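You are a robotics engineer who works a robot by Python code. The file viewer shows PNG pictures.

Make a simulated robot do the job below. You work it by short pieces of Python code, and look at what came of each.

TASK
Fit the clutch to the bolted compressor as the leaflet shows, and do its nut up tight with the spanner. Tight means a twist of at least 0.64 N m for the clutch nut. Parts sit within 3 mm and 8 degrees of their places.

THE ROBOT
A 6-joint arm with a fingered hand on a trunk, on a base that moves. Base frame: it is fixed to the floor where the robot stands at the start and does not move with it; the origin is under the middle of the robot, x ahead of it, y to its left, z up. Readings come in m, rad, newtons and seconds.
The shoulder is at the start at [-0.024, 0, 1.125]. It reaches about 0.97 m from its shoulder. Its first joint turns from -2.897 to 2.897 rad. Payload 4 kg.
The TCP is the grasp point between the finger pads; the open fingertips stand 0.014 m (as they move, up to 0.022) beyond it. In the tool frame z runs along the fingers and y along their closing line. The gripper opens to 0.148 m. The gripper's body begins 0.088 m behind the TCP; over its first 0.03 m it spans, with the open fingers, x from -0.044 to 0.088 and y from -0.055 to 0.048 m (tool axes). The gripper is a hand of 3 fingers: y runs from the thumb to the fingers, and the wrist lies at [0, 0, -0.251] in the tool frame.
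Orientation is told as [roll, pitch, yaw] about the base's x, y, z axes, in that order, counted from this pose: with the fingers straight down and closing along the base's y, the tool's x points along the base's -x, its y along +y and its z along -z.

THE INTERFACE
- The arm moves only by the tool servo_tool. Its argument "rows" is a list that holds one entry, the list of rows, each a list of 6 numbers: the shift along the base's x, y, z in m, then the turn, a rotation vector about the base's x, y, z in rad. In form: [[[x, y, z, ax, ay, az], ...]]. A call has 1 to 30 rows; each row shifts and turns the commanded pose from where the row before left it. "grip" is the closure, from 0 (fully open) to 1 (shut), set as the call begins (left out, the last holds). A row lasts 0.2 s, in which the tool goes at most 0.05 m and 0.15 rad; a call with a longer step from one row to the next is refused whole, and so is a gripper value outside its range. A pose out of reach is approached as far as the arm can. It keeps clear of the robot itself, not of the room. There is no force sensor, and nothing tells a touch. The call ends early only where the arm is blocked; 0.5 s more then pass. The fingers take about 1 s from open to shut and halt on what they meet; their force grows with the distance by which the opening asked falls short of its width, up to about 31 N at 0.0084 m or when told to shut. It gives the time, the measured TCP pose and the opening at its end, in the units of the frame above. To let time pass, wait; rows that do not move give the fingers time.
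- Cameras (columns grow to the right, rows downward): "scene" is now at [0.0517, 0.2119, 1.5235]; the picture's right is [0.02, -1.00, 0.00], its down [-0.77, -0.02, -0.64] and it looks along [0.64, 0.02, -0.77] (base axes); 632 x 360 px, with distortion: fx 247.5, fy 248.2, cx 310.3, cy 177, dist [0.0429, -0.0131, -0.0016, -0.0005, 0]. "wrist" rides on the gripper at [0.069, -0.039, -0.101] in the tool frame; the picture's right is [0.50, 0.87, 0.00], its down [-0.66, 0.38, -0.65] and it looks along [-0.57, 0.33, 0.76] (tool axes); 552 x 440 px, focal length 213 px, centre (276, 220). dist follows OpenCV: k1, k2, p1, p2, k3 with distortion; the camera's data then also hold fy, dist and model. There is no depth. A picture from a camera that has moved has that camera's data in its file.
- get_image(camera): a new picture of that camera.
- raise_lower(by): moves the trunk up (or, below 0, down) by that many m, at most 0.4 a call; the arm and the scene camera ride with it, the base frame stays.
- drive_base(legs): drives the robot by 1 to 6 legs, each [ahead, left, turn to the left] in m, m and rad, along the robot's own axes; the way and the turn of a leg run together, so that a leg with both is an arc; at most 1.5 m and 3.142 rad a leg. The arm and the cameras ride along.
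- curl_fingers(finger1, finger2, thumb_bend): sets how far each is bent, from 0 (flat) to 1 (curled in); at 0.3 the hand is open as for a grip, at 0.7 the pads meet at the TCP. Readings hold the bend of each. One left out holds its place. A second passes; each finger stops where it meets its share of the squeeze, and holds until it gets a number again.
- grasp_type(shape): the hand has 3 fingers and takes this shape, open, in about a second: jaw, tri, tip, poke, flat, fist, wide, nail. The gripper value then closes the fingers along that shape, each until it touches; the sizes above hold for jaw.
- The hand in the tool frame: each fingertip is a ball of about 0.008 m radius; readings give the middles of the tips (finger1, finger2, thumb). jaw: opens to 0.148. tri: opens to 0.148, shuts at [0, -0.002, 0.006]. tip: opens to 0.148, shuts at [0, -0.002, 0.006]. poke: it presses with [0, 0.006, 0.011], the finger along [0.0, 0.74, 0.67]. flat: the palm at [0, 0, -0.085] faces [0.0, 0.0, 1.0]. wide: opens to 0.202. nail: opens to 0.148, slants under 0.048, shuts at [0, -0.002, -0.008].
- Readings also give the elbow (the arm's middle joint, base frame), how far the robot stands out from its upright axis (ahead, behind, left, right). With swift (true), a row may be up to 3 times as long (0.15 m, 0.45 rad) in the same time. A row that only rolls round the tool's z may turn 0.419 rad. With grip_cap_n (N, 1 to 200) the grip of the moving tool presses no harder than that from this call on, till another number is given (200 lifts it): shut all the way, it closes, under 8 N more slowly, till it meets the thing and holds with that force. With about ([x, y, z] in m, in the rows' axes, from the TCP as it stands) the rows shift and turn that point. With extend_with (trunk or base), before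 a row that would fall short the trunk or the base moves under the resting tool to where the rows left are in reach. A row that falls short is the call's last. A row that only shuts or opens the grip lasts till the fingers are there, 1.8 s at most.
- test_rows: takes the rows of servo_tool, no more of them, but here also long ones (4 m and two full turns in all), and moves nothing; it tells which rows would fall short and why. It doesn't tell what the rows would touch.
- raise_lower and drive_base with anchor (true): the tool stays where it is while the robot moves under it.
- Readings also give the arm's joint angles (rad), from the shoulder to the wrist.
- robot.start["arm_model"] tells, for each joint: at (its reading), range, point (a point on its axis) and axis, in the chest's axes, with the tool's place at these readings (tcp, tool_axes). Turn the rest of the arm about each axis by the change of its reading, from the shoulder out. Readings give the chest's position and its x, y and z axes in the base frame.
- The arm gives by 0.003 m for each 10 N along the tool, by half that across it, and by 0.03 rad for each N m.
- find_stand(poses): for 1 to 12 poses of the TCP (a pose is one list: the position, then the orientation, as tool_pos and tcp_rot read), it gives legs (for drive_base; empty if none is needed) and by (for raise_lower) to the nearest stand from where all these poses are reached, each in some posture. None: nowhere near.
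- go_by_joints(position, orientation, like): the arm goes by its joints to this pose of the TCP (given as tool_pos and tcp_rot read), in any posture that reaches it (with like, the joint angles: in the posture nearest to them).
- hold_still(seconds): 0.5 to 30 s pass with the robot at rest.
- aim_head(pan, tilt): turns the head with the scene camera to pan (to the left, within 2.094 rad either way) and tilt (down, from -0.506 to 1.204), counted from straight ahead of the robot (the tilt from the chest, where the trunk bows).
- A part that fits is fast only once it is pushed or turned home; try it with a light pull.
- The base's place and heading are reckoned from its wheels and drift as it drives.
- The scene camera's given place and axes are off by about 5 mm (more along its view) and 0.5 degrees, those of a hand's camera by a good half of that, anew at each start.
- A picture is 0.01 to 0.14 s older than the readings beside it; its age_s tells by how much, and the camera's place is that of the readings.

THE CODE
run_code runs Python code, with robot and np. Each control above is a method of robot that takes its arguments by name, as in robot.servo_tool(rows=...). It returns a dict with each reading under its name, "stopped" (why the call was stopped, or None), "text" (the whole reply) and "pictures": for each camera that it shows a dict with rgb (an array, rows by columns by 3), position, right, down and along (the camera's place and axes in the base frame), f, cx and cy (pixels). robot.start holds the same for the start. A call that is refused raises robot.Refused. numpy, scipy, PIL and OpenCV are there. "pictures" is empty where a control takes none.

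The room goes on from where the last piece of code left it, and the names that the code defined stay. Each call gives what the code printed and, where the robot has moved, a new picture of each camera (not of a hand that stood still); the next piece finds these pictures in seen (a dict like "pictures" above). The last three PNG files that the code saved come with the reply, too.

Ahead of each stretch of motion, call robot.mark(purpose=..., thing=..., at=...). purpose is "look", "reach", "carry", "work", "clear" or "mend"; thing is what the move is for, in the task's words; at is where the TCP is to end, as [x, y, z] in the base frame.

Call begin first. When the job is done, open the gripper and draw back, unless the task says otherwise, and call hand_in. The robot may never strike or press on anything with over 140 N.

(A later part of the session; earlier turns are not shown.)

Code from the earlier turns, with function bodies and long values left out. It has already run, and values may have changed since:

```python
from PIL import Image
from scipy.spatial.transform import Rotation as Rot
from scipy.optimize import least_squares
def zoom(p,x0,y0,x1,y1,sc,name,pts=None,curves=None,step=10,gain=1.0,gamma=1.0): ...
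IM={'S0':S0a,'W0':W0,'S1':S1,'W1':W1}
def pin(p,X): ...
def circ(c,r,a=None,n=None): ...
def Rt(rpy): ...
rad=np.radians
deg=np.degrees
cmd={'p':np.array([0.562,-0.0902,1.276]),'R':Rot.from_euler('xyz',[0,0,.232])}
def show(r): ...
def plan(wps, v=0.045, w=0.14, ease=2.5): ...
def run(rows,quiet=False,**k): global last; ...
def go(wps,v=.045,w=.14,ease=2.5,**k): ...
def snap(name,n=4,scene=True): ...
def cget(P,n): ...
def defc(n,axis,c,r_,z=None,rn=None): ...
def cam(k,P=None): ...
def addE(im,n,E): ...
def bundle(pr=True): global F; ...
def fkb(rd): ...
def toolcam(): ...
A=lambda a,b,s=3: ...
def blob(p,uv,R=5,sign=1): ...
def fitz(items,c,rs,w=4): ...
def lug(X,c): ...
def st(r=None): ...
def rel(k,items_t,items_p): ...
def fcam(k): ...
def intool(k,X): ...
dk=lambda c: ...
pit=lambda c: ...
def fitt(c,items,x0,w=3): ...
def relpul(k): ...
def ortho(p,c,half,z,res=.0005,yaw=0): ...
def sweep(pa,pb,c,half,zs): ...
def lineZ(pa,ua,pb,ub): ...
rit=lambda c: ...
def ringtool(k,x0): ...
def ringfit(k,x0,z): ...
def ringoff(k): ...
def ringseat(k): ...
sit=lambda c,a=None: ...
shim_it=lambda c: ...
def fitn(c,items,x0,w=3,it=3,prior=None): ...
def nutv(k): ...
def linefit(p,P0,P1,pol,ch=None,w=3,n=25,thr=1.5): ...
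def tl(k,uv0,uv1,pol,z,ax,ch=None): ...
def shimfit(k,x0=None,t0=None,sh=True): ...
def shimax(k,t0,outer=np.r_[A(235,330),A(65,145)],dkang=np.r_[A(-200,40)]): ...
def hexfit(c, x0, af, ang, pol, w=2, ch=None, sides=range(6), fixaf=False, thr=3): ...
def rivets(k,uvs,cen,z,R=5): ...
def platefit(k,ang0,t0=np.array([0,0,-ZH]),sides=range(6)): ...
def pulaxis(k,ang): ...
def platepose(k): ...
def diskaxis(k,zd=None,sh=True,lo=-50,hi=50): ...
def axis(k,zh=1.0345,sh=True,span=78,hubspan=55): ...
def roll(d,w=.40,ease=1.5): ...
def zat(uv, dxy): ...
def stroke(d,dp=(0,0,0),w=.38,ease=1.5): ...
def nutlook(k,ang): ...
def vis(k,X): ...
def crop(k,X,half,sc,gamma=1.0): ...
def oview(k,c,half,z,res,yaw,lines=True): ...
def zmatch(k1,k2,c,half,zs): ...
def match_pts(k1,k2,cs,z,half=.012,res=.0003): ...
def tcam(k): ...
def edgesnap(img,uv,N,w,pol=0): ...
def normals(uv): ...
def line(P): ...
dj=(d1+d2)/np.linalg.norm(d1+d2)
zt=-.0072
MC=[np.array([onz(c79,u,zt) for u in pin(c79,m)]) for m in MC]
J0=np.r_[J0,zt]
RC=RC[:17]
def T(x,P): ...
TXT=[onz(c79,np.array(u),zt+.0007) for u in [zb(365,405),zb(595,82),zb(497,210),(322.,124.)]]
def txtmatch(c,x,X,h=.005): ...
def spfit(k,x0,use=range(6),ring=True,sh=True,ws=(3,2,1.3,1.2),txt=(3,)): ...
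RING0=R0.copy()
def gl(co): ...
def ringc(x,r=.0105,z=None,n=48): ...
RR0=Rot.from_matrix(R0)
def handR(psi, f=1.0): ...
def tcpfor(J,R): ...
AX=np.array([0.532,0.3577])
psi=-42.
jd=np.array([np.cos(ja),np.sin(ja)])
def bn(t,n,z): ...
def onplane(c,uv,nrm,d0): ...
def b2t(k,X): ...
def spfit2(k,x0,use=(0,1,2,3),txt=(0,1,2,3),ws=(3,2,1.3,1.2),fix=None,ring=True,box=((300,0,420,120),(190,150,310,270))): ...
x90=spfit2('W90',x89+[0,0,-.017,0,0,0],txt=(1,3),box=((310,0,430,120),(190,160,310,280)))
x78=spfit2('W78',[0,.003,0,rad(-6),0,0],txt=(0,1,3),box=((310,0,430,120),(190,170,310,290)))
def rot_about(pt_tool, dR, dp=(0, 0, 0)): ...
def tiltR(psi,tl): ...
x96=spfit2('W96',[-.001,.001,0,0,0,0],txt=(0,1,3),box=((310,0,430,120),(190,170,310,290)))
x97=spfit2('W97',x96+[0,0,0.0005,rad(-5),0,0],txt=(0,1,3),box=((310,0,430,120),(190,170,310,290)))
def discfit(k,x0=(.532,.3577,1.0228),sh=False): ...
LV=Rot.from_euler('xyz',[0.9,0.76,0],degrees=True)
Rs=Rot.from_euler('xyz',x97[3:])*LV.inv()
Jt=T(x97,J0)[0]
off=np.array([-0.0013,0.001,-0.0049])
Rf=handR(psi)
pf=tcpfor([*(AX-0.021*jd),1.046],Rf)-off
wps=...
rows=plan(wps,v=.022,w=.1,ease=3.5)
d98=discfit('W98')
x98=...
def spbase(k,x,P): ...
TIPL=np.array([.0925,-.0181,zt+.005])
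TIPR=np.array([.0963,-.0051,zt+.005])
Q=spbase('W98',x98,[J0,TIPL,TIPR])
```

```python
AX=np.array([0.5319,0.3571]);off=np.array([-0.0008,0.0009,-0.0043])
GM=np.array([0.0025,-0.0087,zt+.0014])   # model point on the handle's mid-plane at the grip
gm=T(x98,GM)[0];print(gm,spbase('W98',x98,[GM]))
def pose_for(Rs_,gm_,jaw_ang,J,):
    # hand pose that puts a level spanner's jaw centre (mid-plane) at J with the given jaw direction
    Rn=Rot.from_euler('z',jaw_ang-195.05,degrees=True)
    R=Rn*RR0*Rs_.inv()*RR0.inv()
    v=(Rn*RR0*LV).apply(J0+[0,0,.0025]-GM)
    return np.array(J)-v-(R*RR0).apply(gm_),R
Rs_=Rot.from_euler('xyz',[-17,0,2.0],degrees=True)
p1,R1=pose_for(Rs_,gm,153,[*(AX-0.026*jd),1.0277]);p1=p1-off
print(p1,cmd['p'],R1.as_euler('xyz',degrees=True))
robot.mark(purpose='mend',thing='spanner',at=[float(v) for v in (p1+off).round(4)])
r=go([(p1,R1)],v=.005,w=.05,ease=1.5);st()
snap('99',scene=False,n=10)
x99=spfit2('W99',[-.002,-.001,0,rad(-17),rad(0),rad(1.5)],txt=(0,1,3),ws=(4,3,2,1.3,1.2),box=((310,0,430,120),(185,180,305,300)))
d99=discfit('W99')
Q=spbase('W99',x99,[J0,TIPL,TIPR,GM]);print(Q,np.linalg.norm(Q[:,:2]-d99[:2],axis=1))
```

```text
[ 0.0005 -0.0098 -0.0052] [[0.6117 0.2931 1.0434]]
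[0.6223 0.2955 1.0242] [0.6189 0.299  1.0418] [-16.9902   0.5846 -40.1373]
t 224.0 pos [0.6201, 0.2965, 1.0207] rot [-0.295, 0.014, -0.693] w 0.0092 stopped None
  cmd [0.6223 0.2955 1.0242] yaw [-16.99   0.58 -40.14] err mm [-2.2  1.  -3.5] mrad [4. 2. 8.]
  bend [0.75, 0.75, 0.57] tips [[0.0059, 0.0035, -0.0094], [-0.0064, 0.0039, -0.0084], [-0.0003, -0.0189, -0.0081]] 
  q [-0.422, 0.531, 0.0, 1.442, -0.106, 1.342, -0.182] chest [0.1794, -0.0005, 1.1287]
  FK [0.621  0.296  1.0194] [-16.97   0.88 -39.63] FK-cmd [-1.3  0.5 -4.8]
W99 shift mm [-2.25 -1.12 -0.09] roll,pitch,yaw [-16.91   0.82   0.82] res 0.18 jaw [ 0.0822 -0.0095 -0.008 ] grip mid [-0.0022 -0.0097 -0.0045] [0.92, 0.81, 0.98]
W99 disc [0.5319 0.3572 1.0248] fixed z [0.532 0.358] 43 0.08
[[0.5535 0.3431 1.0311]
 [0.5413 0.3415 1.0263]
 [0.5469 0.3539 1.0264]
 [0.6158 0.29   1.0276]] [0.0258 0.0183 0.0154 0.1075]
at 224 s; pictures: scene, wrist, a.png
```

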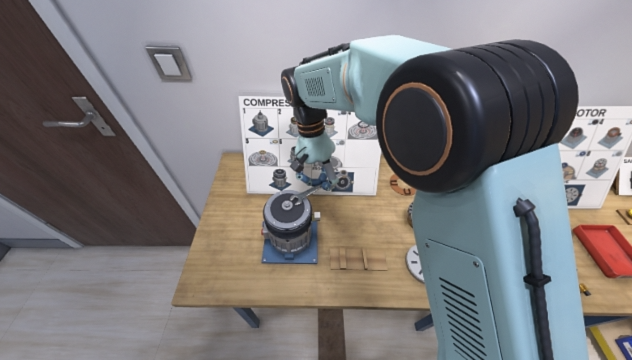

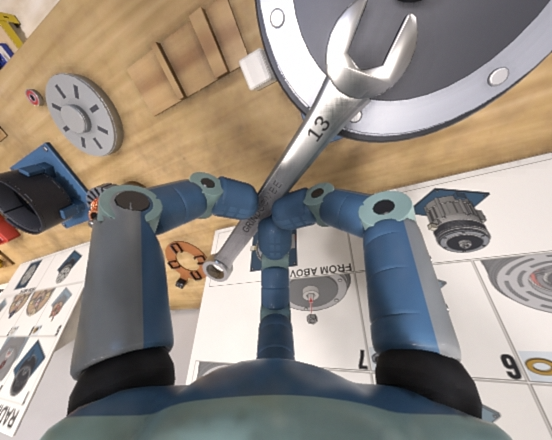

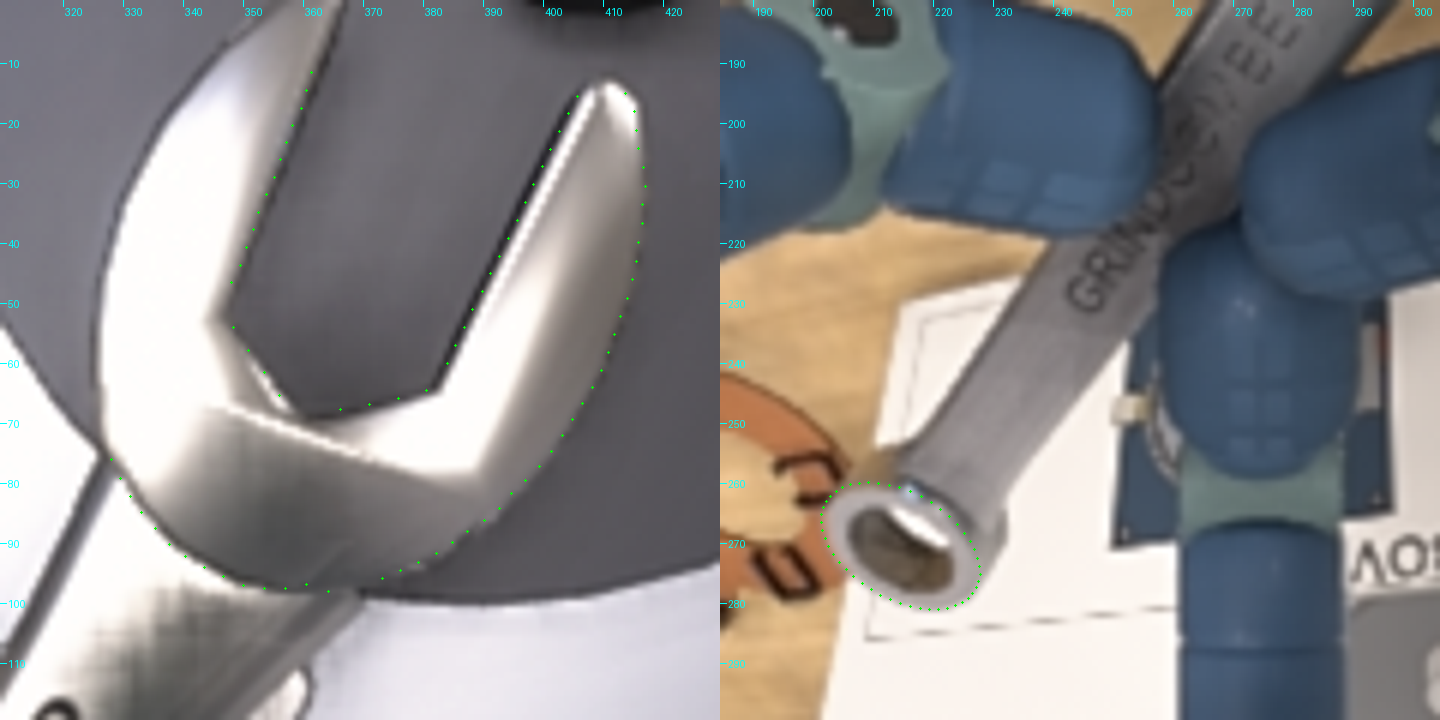

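```python
def jawstate(k,x,d,pr=True):
    p_,e_=fkb(IM[k]['rd']);Rw=Rot.from_euler('xyz',e_)*RR0*Rot.from_euler('xyz',x[3:])*LV.inv()
    J=spbase(k,x,[J0+[0,0,.0025]])[0];dv=Rw.apply([*dj,0]);ang=deg(np.arctan2(dv[1],dv[0]))
    u=dv[:2]/np.linalg.norm(dv[:2]);rel=d[:2]-J[:2];up=Rw.apply([0,0,-1]);hx=Rw.apply([1,0,0]);hy=Rw.apply([0,1,0])
    s=dict(J=J,ang=ang,ahead=rel@u,left=rel@[-u[1],u[0]],over=J[2]-.0025-(d[2]+.0102),roll=deg(np.arcsin(hy[2])),pitch=deg(np.arcsin(hx[2])),Rw=Rw)
    if pr:print(k,'jaw dir %.1f  nut ahead %.2f left %.2f mm, jaw bottom over hub %.2f mm, finger side up %.1f deg, jaw up %.1f deg'%(ang,s['ahead']*1e3,s['left']*1e3,s['over']*1e3,s['roll'],s['pitch']))
    return s
s=jawstate('W99',x99,d99)
def jawmove(k,x,d,ang,ahead,over,left=0.,level=1.0,pitch=0.):
    # commanded pose that brings the jaw to the wanted place relative to the axis seen in picture k
    s=jawstate(k,x,d,False);p_,e_=fkb(IM[k]['rd'])
    hx=s['Rw'].apply([1,0,0]);hx[2]=0;hx/=np.linalg.norm(hx);lf=np.array([-hx[1],hx[0],0])
    dR=Rot.from_euler('z',ang-s['ang'],degrees=True)*Rot.from_rotvec(hx*rad(s['roll'])*level)*Rot.from_rotvec(lf*rad(s['pitch'])*pitch)
    u=np.array([np.cos(rad(ang)),np.sin(rad(ang))]);Jn=np.r_[d[:2]-ahead*u-left*np.array([-u[1],u[0]]),d[2]+.0102+.0025+over]
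    pn=Jn+dR.apply(p_-s['J']);c0_,R0_=IM[k]['cmd']
    return c0_+pn-p_,dR*R0_
p1,R1=jawmove('W99',x99,d99,153,0.0255,0.004);p2,R2=jawmove('W99',x99,d99,153,0.018,0.0065)
print(p1,p2,R2.as_euler('xyz',degrees=True))
robot.mark(purpose='carry',thing='spanner',at=[float(v) for v in (p2+off).round(4)])
r=go([(p1,R1),(p2,R2)],v=.005,w=.05,ease=1.5,grip_cap_n=7);st()
snap('100',scene=False,n=10)
x100=spfit2('W100',x99+[0,0,0,0,rad(-1.5),0],txt=(0,1,3),ws=(5,4,3,2,1.3,1.2),box=((310,0,430,120),(185,180,305,300)))
d100=discfit('W100');s=jawstate('W100',x100,d100)
```

```text
W99 jaw dir 154.4  nut ahead 25.52 left -3.34 mm, jaw bottom over hub -8.97 mm, finger side up 0.8 deg, jaw up 0.7 deg
[0.6222 0.2962 1.037 ] [0.6155 0.2996 1.0395] [-17.814    0.5922 -41.531 ]
t 225.6 pos [0.6158, 0.2996, 1.0363] rot [-0.312, 0.008, -0.716] w 0.0079 stopped None
  cmd [0.6155 0.2996 1.0395] yaw [-17.81   0.59 -41.53] err mm [ 0.3 -0.  -3.2] mrad [-2. -1.  9.]
  bend [0.75, 0.75, 0.57] tips [[0.0059, 0.0035, -0.0094], [-0.0075, 0.0032, -0.0084], [-0.0001, -0.0188, -0.0076]] 
  q [-0.436, 0.518, 0.0, 1.419, -0.106, 1.391, -0.145] chest [0.1797, -0.0007, 1.1287]
  FK [0.6163 0.2996 1.0356] [-17.68   0.36 -41.09] FK-cmd [ 0.8 -0.  -4. ]
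W100 shift mm [-2.79 -1.22  0.27] roll,pitch,yaw [-19.06  -4.52   3.07] res 0.21 jaw [ 0.0815 -0.0063  0.0003] grip mid [-0.0028 -0.0098 -0.0041] [0.87, 0.84, 0.85]
W100 disc [0.5323 0.3579 1.0256] fixed z [0.5327 0.3577] 55 0.07
W100 jaw dir 152.5  nut ahead 21.04 left 0.30 mm, jaw bottom over hub -3.10 mm, finger side up 2.2 deg, jaw up -5.6 deg
at 226 s; pictures: scene, wrist, a.png
```

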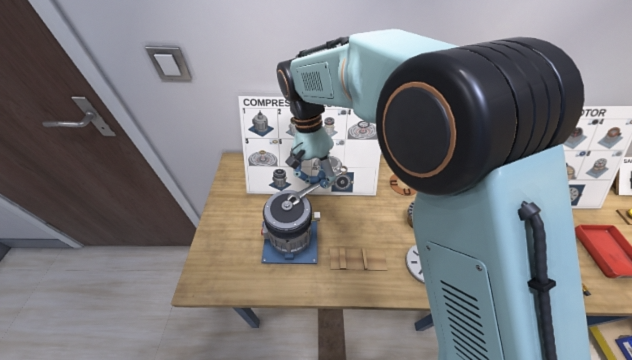

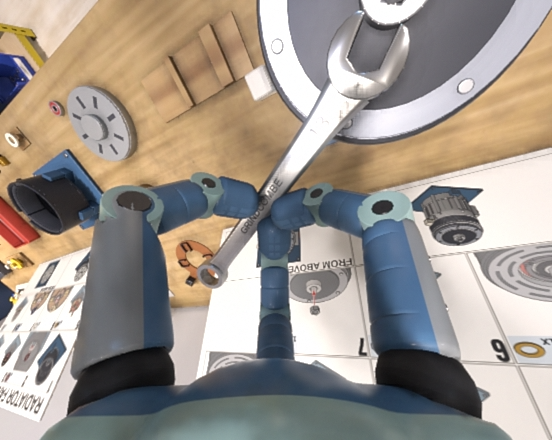

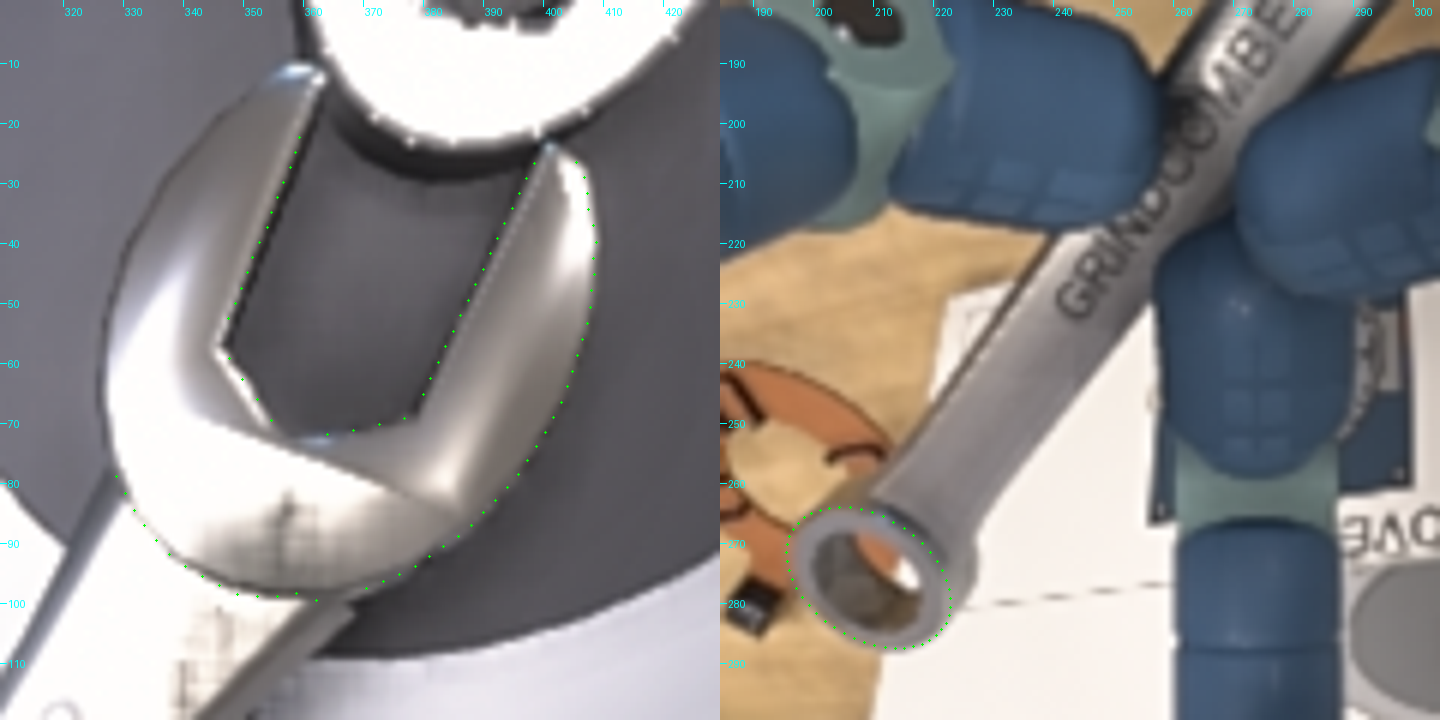

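```python
p0=cmd['p'].copy();J3=np.r_[jd,0]
r=go([(p0-0.0042*J3+[0,0,0.002],None),(p0-0.004*J3+[0,0,0.009],None),(p0+0.001*J3+[0,0,0.012],None)],v=.004,ease=1.5);st()
snap('101',scene=False,n=10)
x101=spfit2('W101',x100,txt=(0,1,3),ws=(5,4,3,2,1.3,1.2),box=((310,0,430,120),(185,180,305,300)))
d101=discfit('W101');s=jawstate('W101',x101,d101)
```

```text
t 227.1 pos [0.6112, 0.301, 1.049] rot [-0.31, 0.007, -0.715] w 0.0078 stopped None
  cmd [0.6146 0.3001 1.0515] yaw [-17.81   0.59 -41.53] err mm [-3.4  0.9 -2.5] mrad [-2. -3. 10.]
  bend [0.75, 0.75, 0.57] tips [[0.0059, 0.0035, -0.0094], [-0.0075, 0.0032, -0.0084], [-0.0001, -0.0188, -0.0076]] 
  q [-0.443, 0.503, 0.0, 1.412, -0.105, 1.417, -0.141] chest [0.1793, -0.0005, 1.1287]
  FK [0.6123 0.3008 1.0471] [-17.87   0.34 -41.06] FK-cmd [-2.3  0.7 -4.5]
W101 shift mm [-2.87 -1.72  0.69] roll,pitch,yaw [-9.35 -3.95  3.03] res 0.35 jaw [ 0.0815 -0.0066 -0.0004] grip mid [-0.0028 -0.0104 -0.0038] [0.85, 0.84, 0.77]
W101 disc [0.5317 0.3574 1.0252] fixed z [0.5319 0.3581] 64 0.07
W101 jaw dir 152.3  nut ahead 17.04 left -0.17 mm, jaw bottom over hub 9.62 mm, finger side up -7.7 deg, jaw up -5.1 deg
at 227 s; pictures: scene, wrist, a.png
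```

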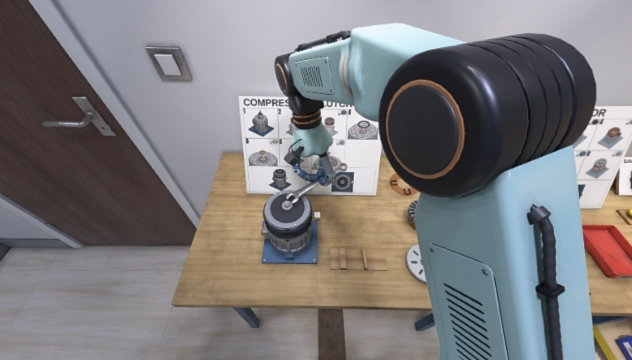

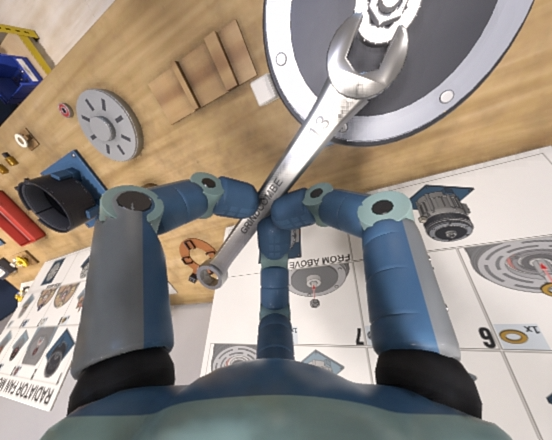

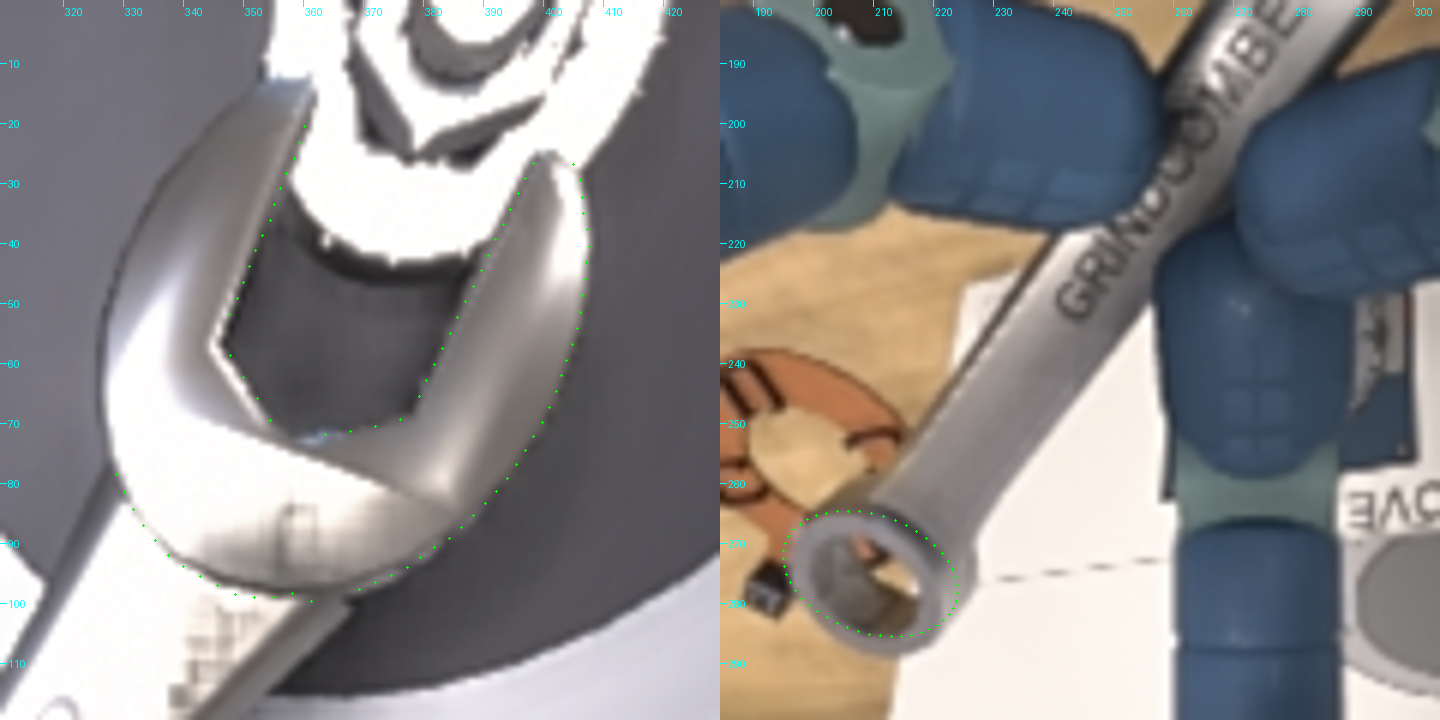

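```python
x101=spfit2('W101',x100,txt=(0,1,3),ws=(1.5,1.3,1.2,1.2),box=((310,0,430,120),(185,180,305,300)))
s=jawstate('W101',x101,d101)
c_=fcam('W101');zn=d101[2]+.0102+.0065
cu=[]
for an in(33,):
    H=circ([*d101[:2],zn],.0075,rad(an+60*np.arange(7)));cu.append(np.vstack([pin(c_,H[i]+(H[i+1]-H[i])*np.linspace(0,1,12)[:,None]) for i in range(6)]))
cu.append(pin(c_,circ([*d101[:2],zn-.0065],.0125)))
zoom(IM['W101'],350,0,425,50,16,'b.png',gamma=1.0,curves=cu)
o_=np.clip(ortho(c_,d101[:2],.015,zn,res=.00004,yaw=153),0,255).astype(np.uint8).copy();o_[::6,375]=(255,0,0);o_[375,::6]=(255,0,0)
Image.fromarray(o_).save('c.png')
```

```text
W101 shift mm [-2.76 -1.31  0.1 ] roll,pitch,yaw [-17.36  -5.08   3.05] res 0.26 jaw [ 0.0815 -0.0064  0.0009] grip mid [-0.0028 -0.0099 -0.0043] [0.86, 0.84, 0.79]
W101 jaw dir 152.7  nut ahead 17.11 left -0.20 mm, jaw bottom over hub 8.27 mm, finger side up 0.3 deg, jaw up -6.2 deg
at 227 s; pictures: a.png, b.png, c.png
```

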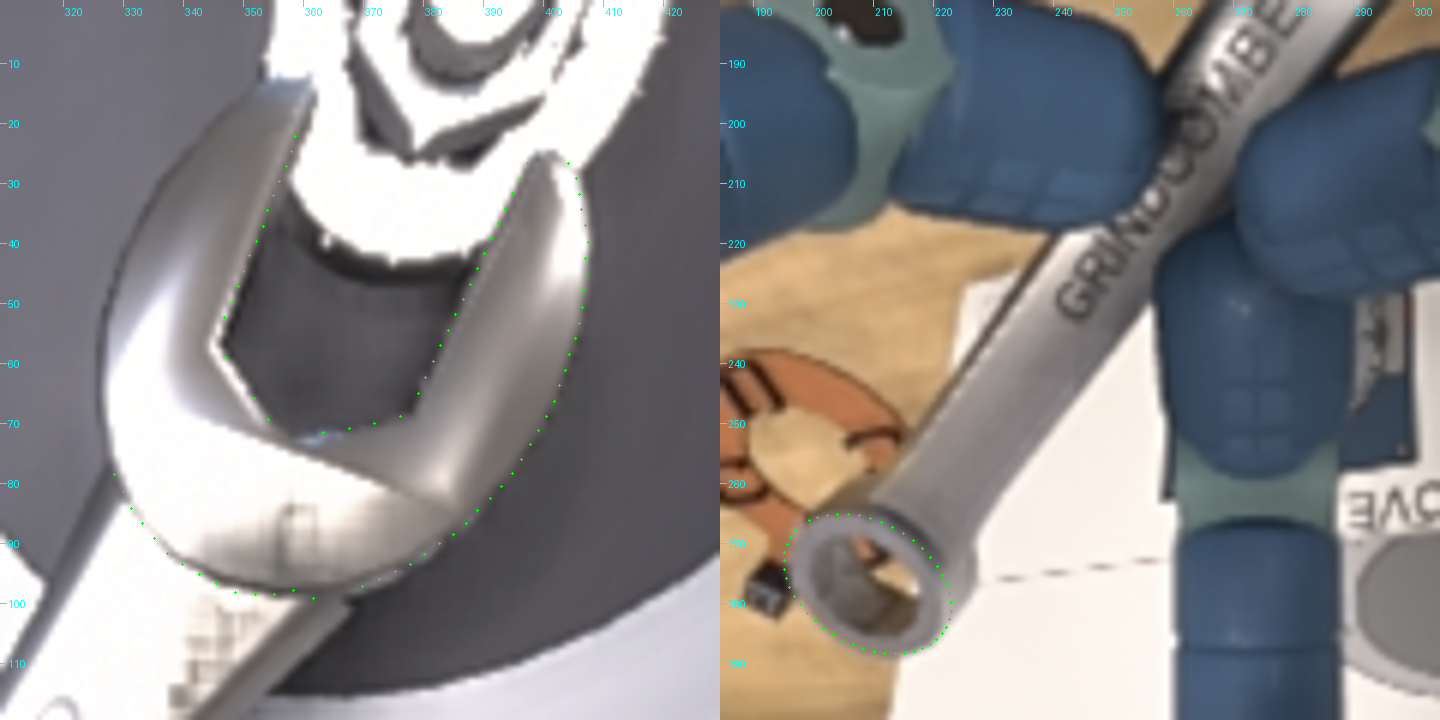

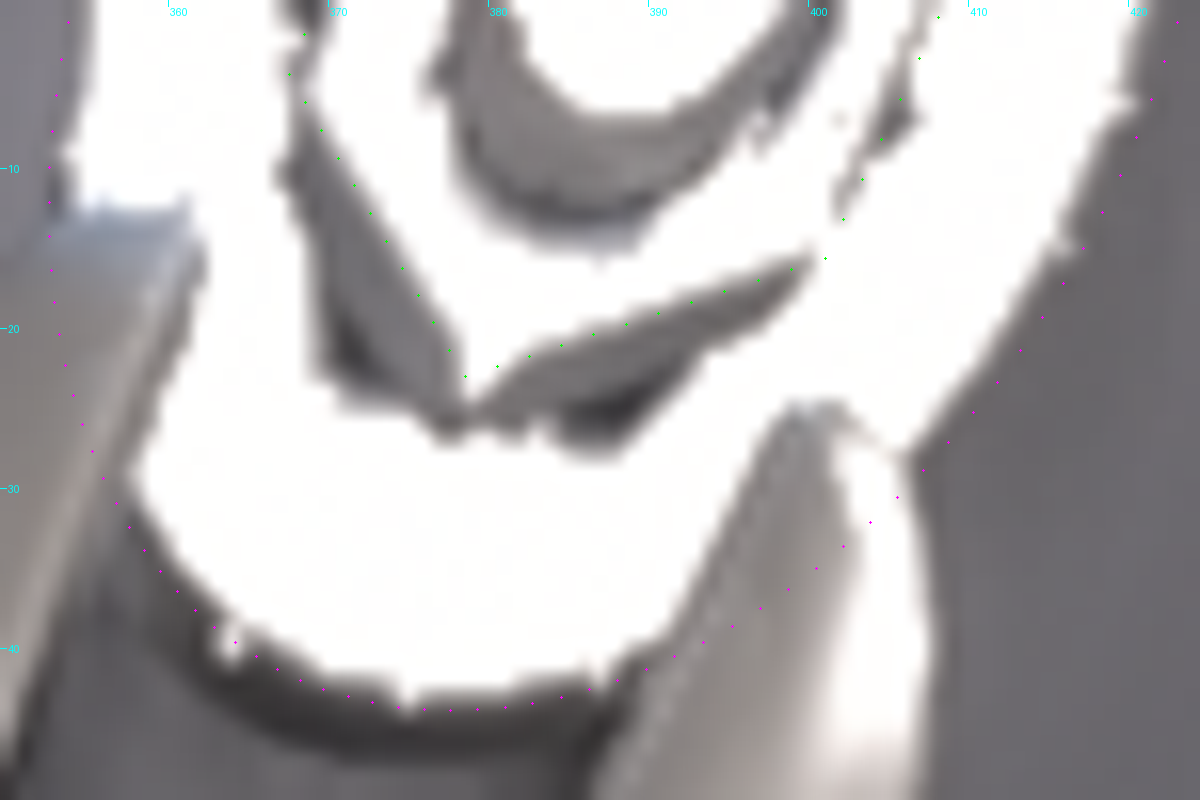

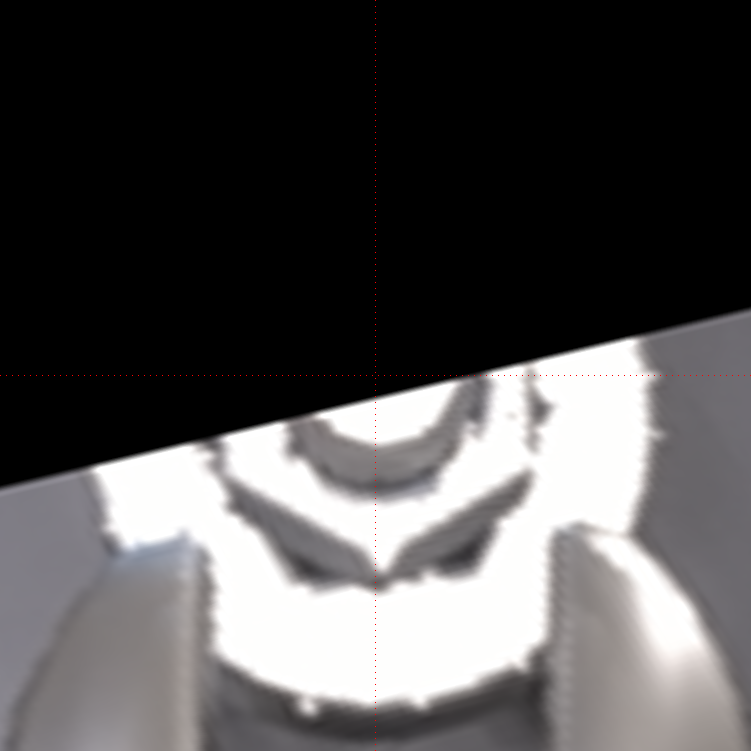

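```python
p1,R1=jawmove('W101',x101,d101,153.5,0.0180,0.0010,level=1.0,pitch=1.0)
print(p1,cmd['p'],R1.as_euler('xyz',degrees=True))
robot.mark(purpose='carry',thing='spanner',at=[float(v) for v in (p1+off).round(4)])
r=go([(p1,R1)],v=.005,w=.04,ease=1.5);st()
snap('102',scene=False,n=10)
x102=spfit2('W102',x101,txt=(0,1,3),ws=(2,1.5,1.3,1.2,1.2),box=((310,0,430,120),(185,180,305,300)))
d102=discfit('W102');s=jawstate('W102',x102,d102)
def nutview(k,d,ang,name='c.png',dz=.0060):
    o_=np.clip(ortho(fcam(k),d[:2]-.004*np.array([np.cos(rad(ang)),np.sin(rad(ang))]),.02,d[2]+.0102+dz,res=.00005,yaw=ang),0,255).astype(np.uint8).copy()
    o_[::6,400]=(255,0,0);o_[320,::6]=(255,0,0);o_[::6,270]=(0,255,0);o_[::6,530]=(0,255,0);Image.fromarray(o_).save(name)
nutview('W102',d102,153.5)
```

```text
[0.6159 0.3011 1.0355] [0.6146 0.3001 1.0515] [-18.0275   6.7848 -40.7957]
t 228.6 pos [0.6138, 0.3021, 1.0307] rot [-0.31, 0.122, -0.707] w 0.0078 stopped None
  cmd [0.6159 0.3011 1.0355] yaw [-18.03   6.78 -40.8 ] err mm [-2.1  1.  -4.8] mrad [ 6. -0.  4.]
  bend [0.75, 0.75, 0.57] tips [[0.0059, 0.0035, -0.0094], [-0.0075, 0.0032, -0.0084], [-0.0001, -0.0188, -0.0076]] 
  q [-0.393, 0.538, 0.0, 1.4, -0.009, 1.41, -0.248] chest [0.1793, -0.0006, 1.1287]
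  FK [0.6141 0.3011 1.0308] [-17.73   6.93 -40.51] FK-cmd [-1.9 -0.  -4.7]
W102 shift mm [-2.6  -1.26  0.36] roll,pitch,yaw [-25.97  -5.44   3.25] res 0.19 jaw [ 0.0816 -0.0063  0.002 ] grip mid [-0.0026 -0.0097 -0.0038] [0.88, 0.63, 0.84]
W102 disc [0.5317 0.3577 1.025 ] fixed z [0.5318 0.3585] 63 0.08
W102 jaw dir 152.8  nut ahead 18.81 left -0.07 mm, jaw bottom over hub 0.36 mm, finger side up 8.9 deg, jaw up 0.0 deg
at 229 s; pictures: scene, wrist, a.png, c.png
```

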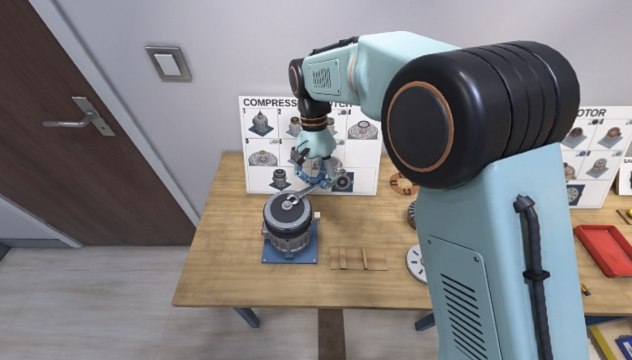

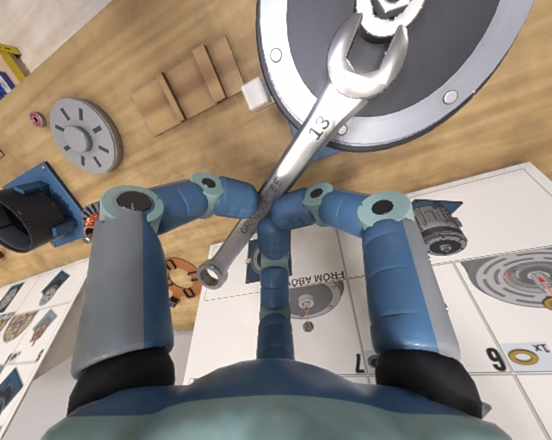

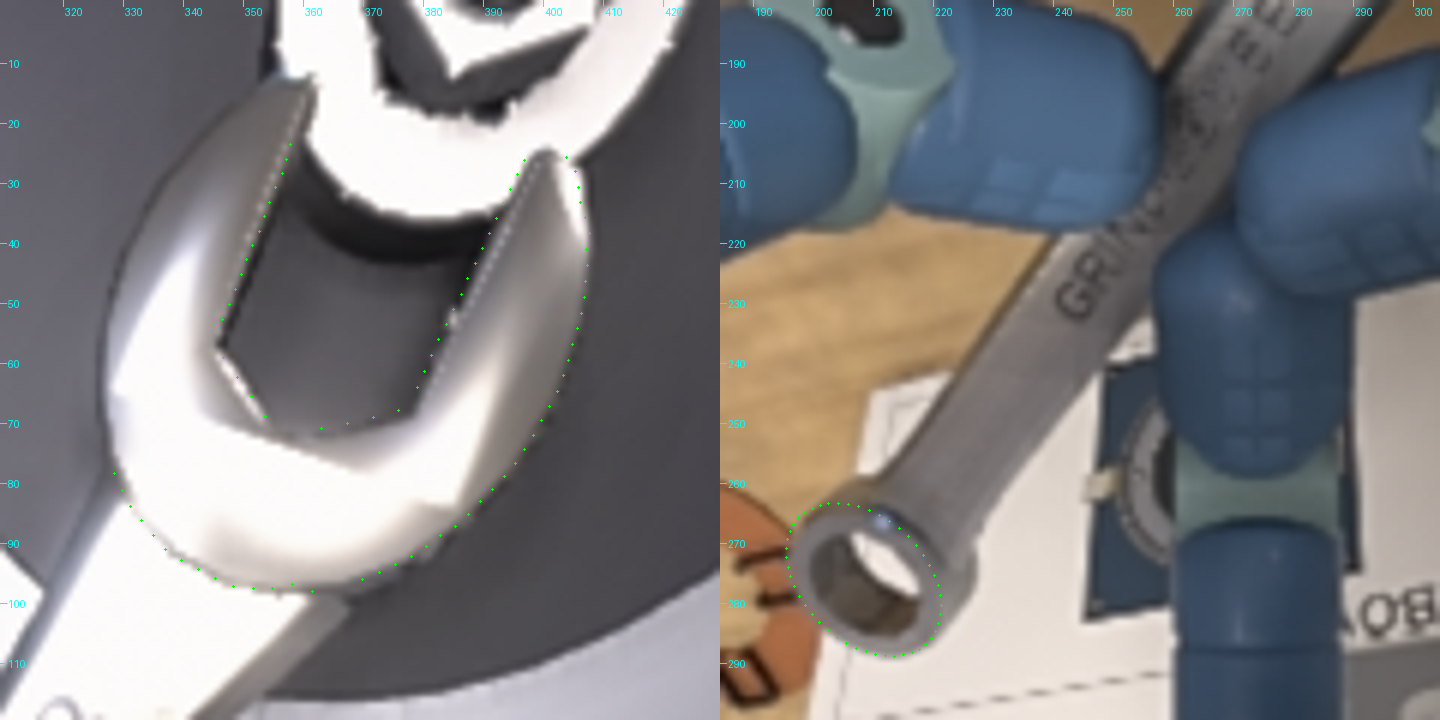

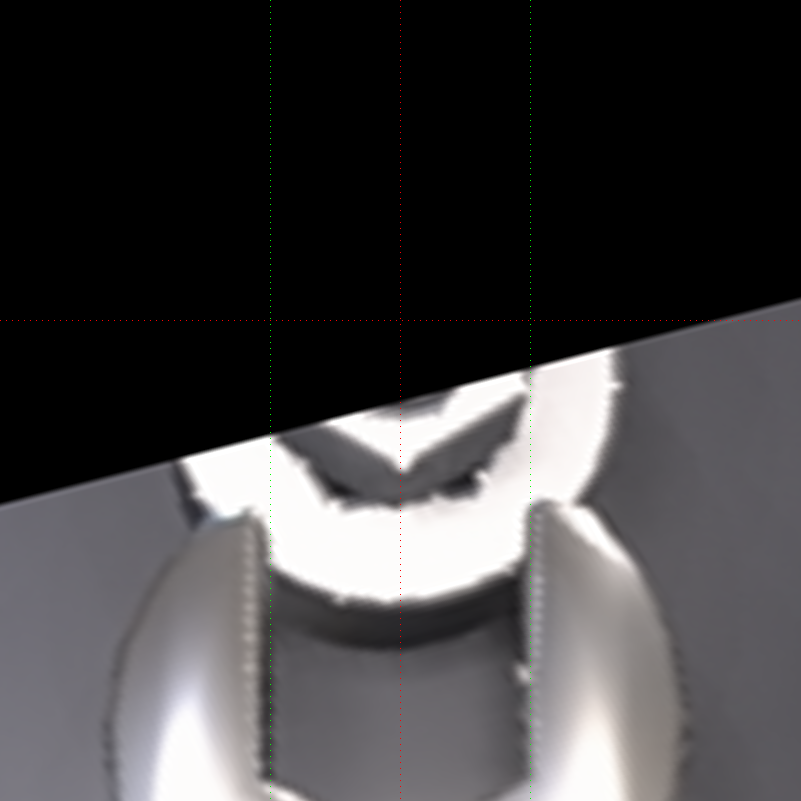

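```python
def ringfit(k,x0,sh=None,ro=.0102,ri=.0071,fixr=True):
    # full top face of the ring: outer and inner edge; only roll and the ring's image place are free
    c=tcam(k);x=np.array(x0,float);a_=np.linspace(0,2*np.pi,60,endpoint=False)
    Rm=lambda y:Rot.from_euler('xyz',[y[0],x[4],x[5]])
    C0=T(x,RING0)[0]
    def pts(y,r_): return pin(c,C0+[y[1],y[2],0]+Rm(y).apply(np.c_[r_*np.cos(a_),r_*np.sin(a_),0*a_]))
    y=np.array([x[3],0,0,ro,ri])
    for w in(1.6,1.3,1.0,1.0):
        D=[]
        for i in(3,4):
            uv=pts(y,y[i]);N=normals(np.vstack([uv[-1:],uv,uv[:1]]))[1:-1];u2,ok=edgesnap(c['rgbf'],uv,N,w)
            if i==3: ok&=np.cos(a_)<.35
            D.append((i,u2,N,ok))
        f=lambda y:np.concatenate([((pts(y,y[i])-u)*N).sum(1)[ok] for i,u,N,ok in D])
        o=least_squares(f,y,x_scale=[.02,1e-3,1e-3,3e-4,3e-4],loss='cauchy',f_scale=.4);y=o.x
    print(k,'ring roll %.1f'%deg(y[0]),(y[1:]*1e3).round(2),np.median(abs(o.fun)).round(2))
    u=pin(c,C0)[0].astype(int)
    return np.array(zoom(IM[k],u[0]-20,u[1]-20,u[0]+20,u[1]+20,12,'a.png',curves=[pts(y,y[3]),pts(y,y[4])]))
ims=[ringfit(k,xx) for k,xx in(('W78',x78),('W97',x97),('W99',x99),('W100',x100),('W101',x101),('W102',np.r_[x102[:3],rad(-19),x102[4:]]))]
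_=ringfit('W96',x96);_=ringfit('W90',x90);_=ringfit('W102',x102)
Image.fromarray(np.vstack([np.hstack(ims[:3]),np.hstack(ims[3:])])).save('a.png')
```

```text
W78 ring roll -0.1 [-0.81  0.24 10.06  7.25] 0.1
W97 ring roll -2.7 [-0.53  0.34 10.35  7.15] 0.1
W99 ring roll -16.9 [-0.64  0.32 10.28  7.13] 0.09
W100 ring roll -21.8 [-0.68  0.08 10.25  7.21] 0.09
W101 ring roll -22.5 [-0.34 -0.23 10.35  7.25] 0.08
W102 ring roll -22.7 [-0.36  0.03 10.38  7.24] 0.07
W96 ring roll 0.4 [-0.64  0.3  10.12  7.22] 0.09
W90 ring roll -3.4 [-0.47  0.39 10.29  6.9 ] 0.1
W102 ring roll -22.8 [-0.86  0.53 10.42  7.27] 0.07
at 229 s; pictures: a.png
```

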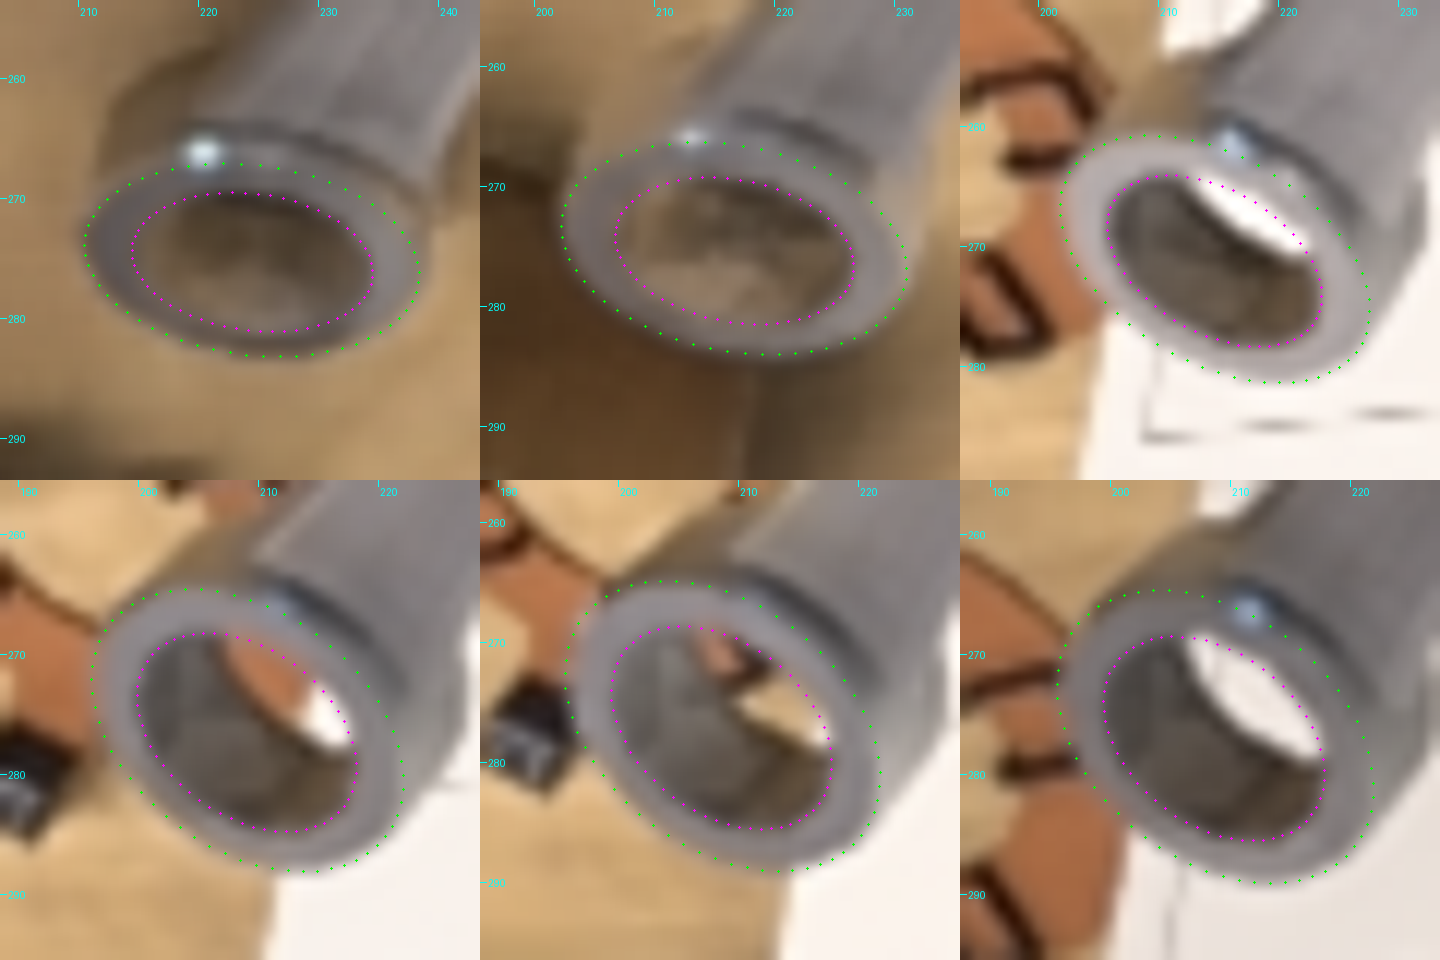

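```python
LV=Rot.from_euler('xyz',[0.15,0.76,0],degrees=True)
def ringroll(k,x0):
    c=tcam(k);x=np.array(x0,float);a_=np.linspace(0,2*np.pi,60,endpoint=False)
    Rm=lambda y:Rot.from_euler('xyz',[y[0],x[4],x[5]]);C0=T(x,RING0)[0]
    def pts(y,r_): return pin(c,C0+[y[1],y[2],0]+Rm(y).apply(np.c_[r_*np.cos(a_),r_*np.sin(a_),0*a_]))
    y=np.array([x[3],-.0005,.0002,.0103,.0072])
    for w in(2.2,1.6,1.3,1.0,1.0):
        D=[]
        for i in(3,4):
            uv=pts(y,y[i]);N=normals(np.vstack([uv[-1:],uv,uv[:1]]))[1:-1];u2,ok=edgesnap(c['rgbf'],uv,N,w)
            if i==3: ok&=np.cos(a_)<.35
            D.append((i,u2,N,ok))
        f=lambda y:np.concatenate([((pts(y,y[i])-u)*N).sum(1)[ok] for i,u,N,ok in D]+[(y[3:]-[.0103,.0072])*5e3])
        o=least_squares(f,y,x_scale=[.02,1e-3,1e-3,3e-4,3e-4],loss='cauchy',f_scale=.4);y=o.x
    return y[0],np.median(abs(o.fun))
def spfit3(k,x0,ws=(3,2,1.5,1.2),use=(0,1),txt=(0,1,3),sh=True):
    c=tcam(k);x=np.array(x0,float);chs=[MC[i] for i in use]+[RC]
    for it,w in enumerate(ws):
        D=[]
        for m in chs:
            uv=pin(c,T(x,m));N=normals(uv);u2,ok=edgesnap(c['rgbf'],uv,N,w);D.append((m[ok],u2[ok],N[ok]))
        TX=[(TXT[i],)+txtmatch(c,x,TXT[i]) for i in txt]
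        def f(y5):
            y=np.r_[y5[:3],x[3],y5[3:]]
            return np.concatenate([((pin(c,T(y,m))-u)*N).sum(1) for m,u,N in D if len(m)]+[(pin(c,T(y,X))[0]-u)*1.5 for X,u,q in TX if q>.55])
        o=least_squares(f,np.r_[x[:3],x[4:]],x_scale=[1e-3]*3+[.02]*2,loss='cauchy',f_scale=.4);x=np.r_[o.x[:3],x[3],o.x[3:]]
        if it<len(ws)-1:x[3],q=ringroll(k,x)
    print(k,'shift mm',(x[:3]*1e3).round(2),'roll,pitch,yaw',deg(x[3:]).round(2),'res',np.median(abs(o.fun)).round(2),round(q,2),'jaw',T(x,J0)[0].round(4),'grip mid',T(x,GM)[0].round(4))
    if sh:
        cu=[np.vstack([pin(c,T(x,m)) for m in MC]+[pin(c,ringc(x,.0103))])]
        a=zoom(IM[k],310,0,430,120,6,'a.png',gamma=1.2,curves=cu);b=zoom(IM[k],185,180,305,300,6,'a.png',curves=cu)
        Image.fromarray(np.hstack([np.array(a),np.array(b)])).save('a.png')
    return x
x102=spfit3('W102',np.r_[x102[:3],rad(-22.7),x102[4:]]);s=jawstate('W102',x102,d102)
p1,R1=jawmove('W102',x102,d102,153.5,0.0160,0.0008,level=1.0,pitch=1.0)
print(p1,cmd['p'],R1.as_euler('xyz',degrees=True))
r=go([(p1,R1)],v=.003,w=.04,ease=1.5);st()
snap('103',scene=False,n=10)
x103=spfit3('W103',x102);d103=discfit('W103');s=jawstate('W103',x103,d103);nutview('W103',d103,153.5)
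```

```text
W102 shift mm [-2.61 -1.4   0.05] roll,pitch,yaw [-22.62  -5.16   2.99] res 0.19 0.08 jaw [ 0.0816 -0.0067  0.0012] grip mid [-0.     -0.0102 -0.005 ]
W102 jaw dir 153.2  nut ahead 18.80 left -0.50 mm, jaw bottom over hub 1.29 mm, finger side up 4.8 deg, jaw up 0.3 deg
[0.6136 0.3028 1.0348] [0.6159 0.3011 1.0355] [-22.8886   6.5062 -41.0031]
t 229.7 pos [0.6124, 0.3016, 1.0307] rot [-0.402, 0.116, -0.713] w 0.0078 stopped None
  cmd [0.6136 0.3028 1.0348] yaw [-22.89   6.51 -41.  ] err mm [-1.2 -1.2 -4.1] mrad [-0.  3.  3.]
  bend [0.75, 0.75, 0.57] tips [[0.0059, 0.0035, -0.0094], [-0.0075, 0.0032, -0.0084], [-0.0001, -0.0188, -0.0076]] 
  q [-0.407, 0.604, 0.0, 1.309, -0.03, 1.527, -0.227] chest [0.1793, -0.0006, 1.1287]
  FK [0.6123 0.3022 1.0298] [-23.2    6.69 -40.78] FK-cmd [-1.3 -0.6 -5. ]
W103 shift mm [-2.65 -1.32  0.2 ] roll,pitch,yaw [-23.02  -5.56   3.28] res 0.12 0.1 jaw [ 0.0815 -0.0062  0.0019] grip mid [-0.0001 -0.0101 -0.0048]
W103 disc [0.5321 0.3574 1.0248] fixed z [0.532 0.358] 66 0.08
W103 jaw dir 153.5  nut ahead 16.40 left 0.03 mm, jaw bottom over hub -0.06 mm, finger side up -0.2 deg, jaw up -0.5 deg
at 230 s; pictures: scene, wrist, a.png, c.png
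```

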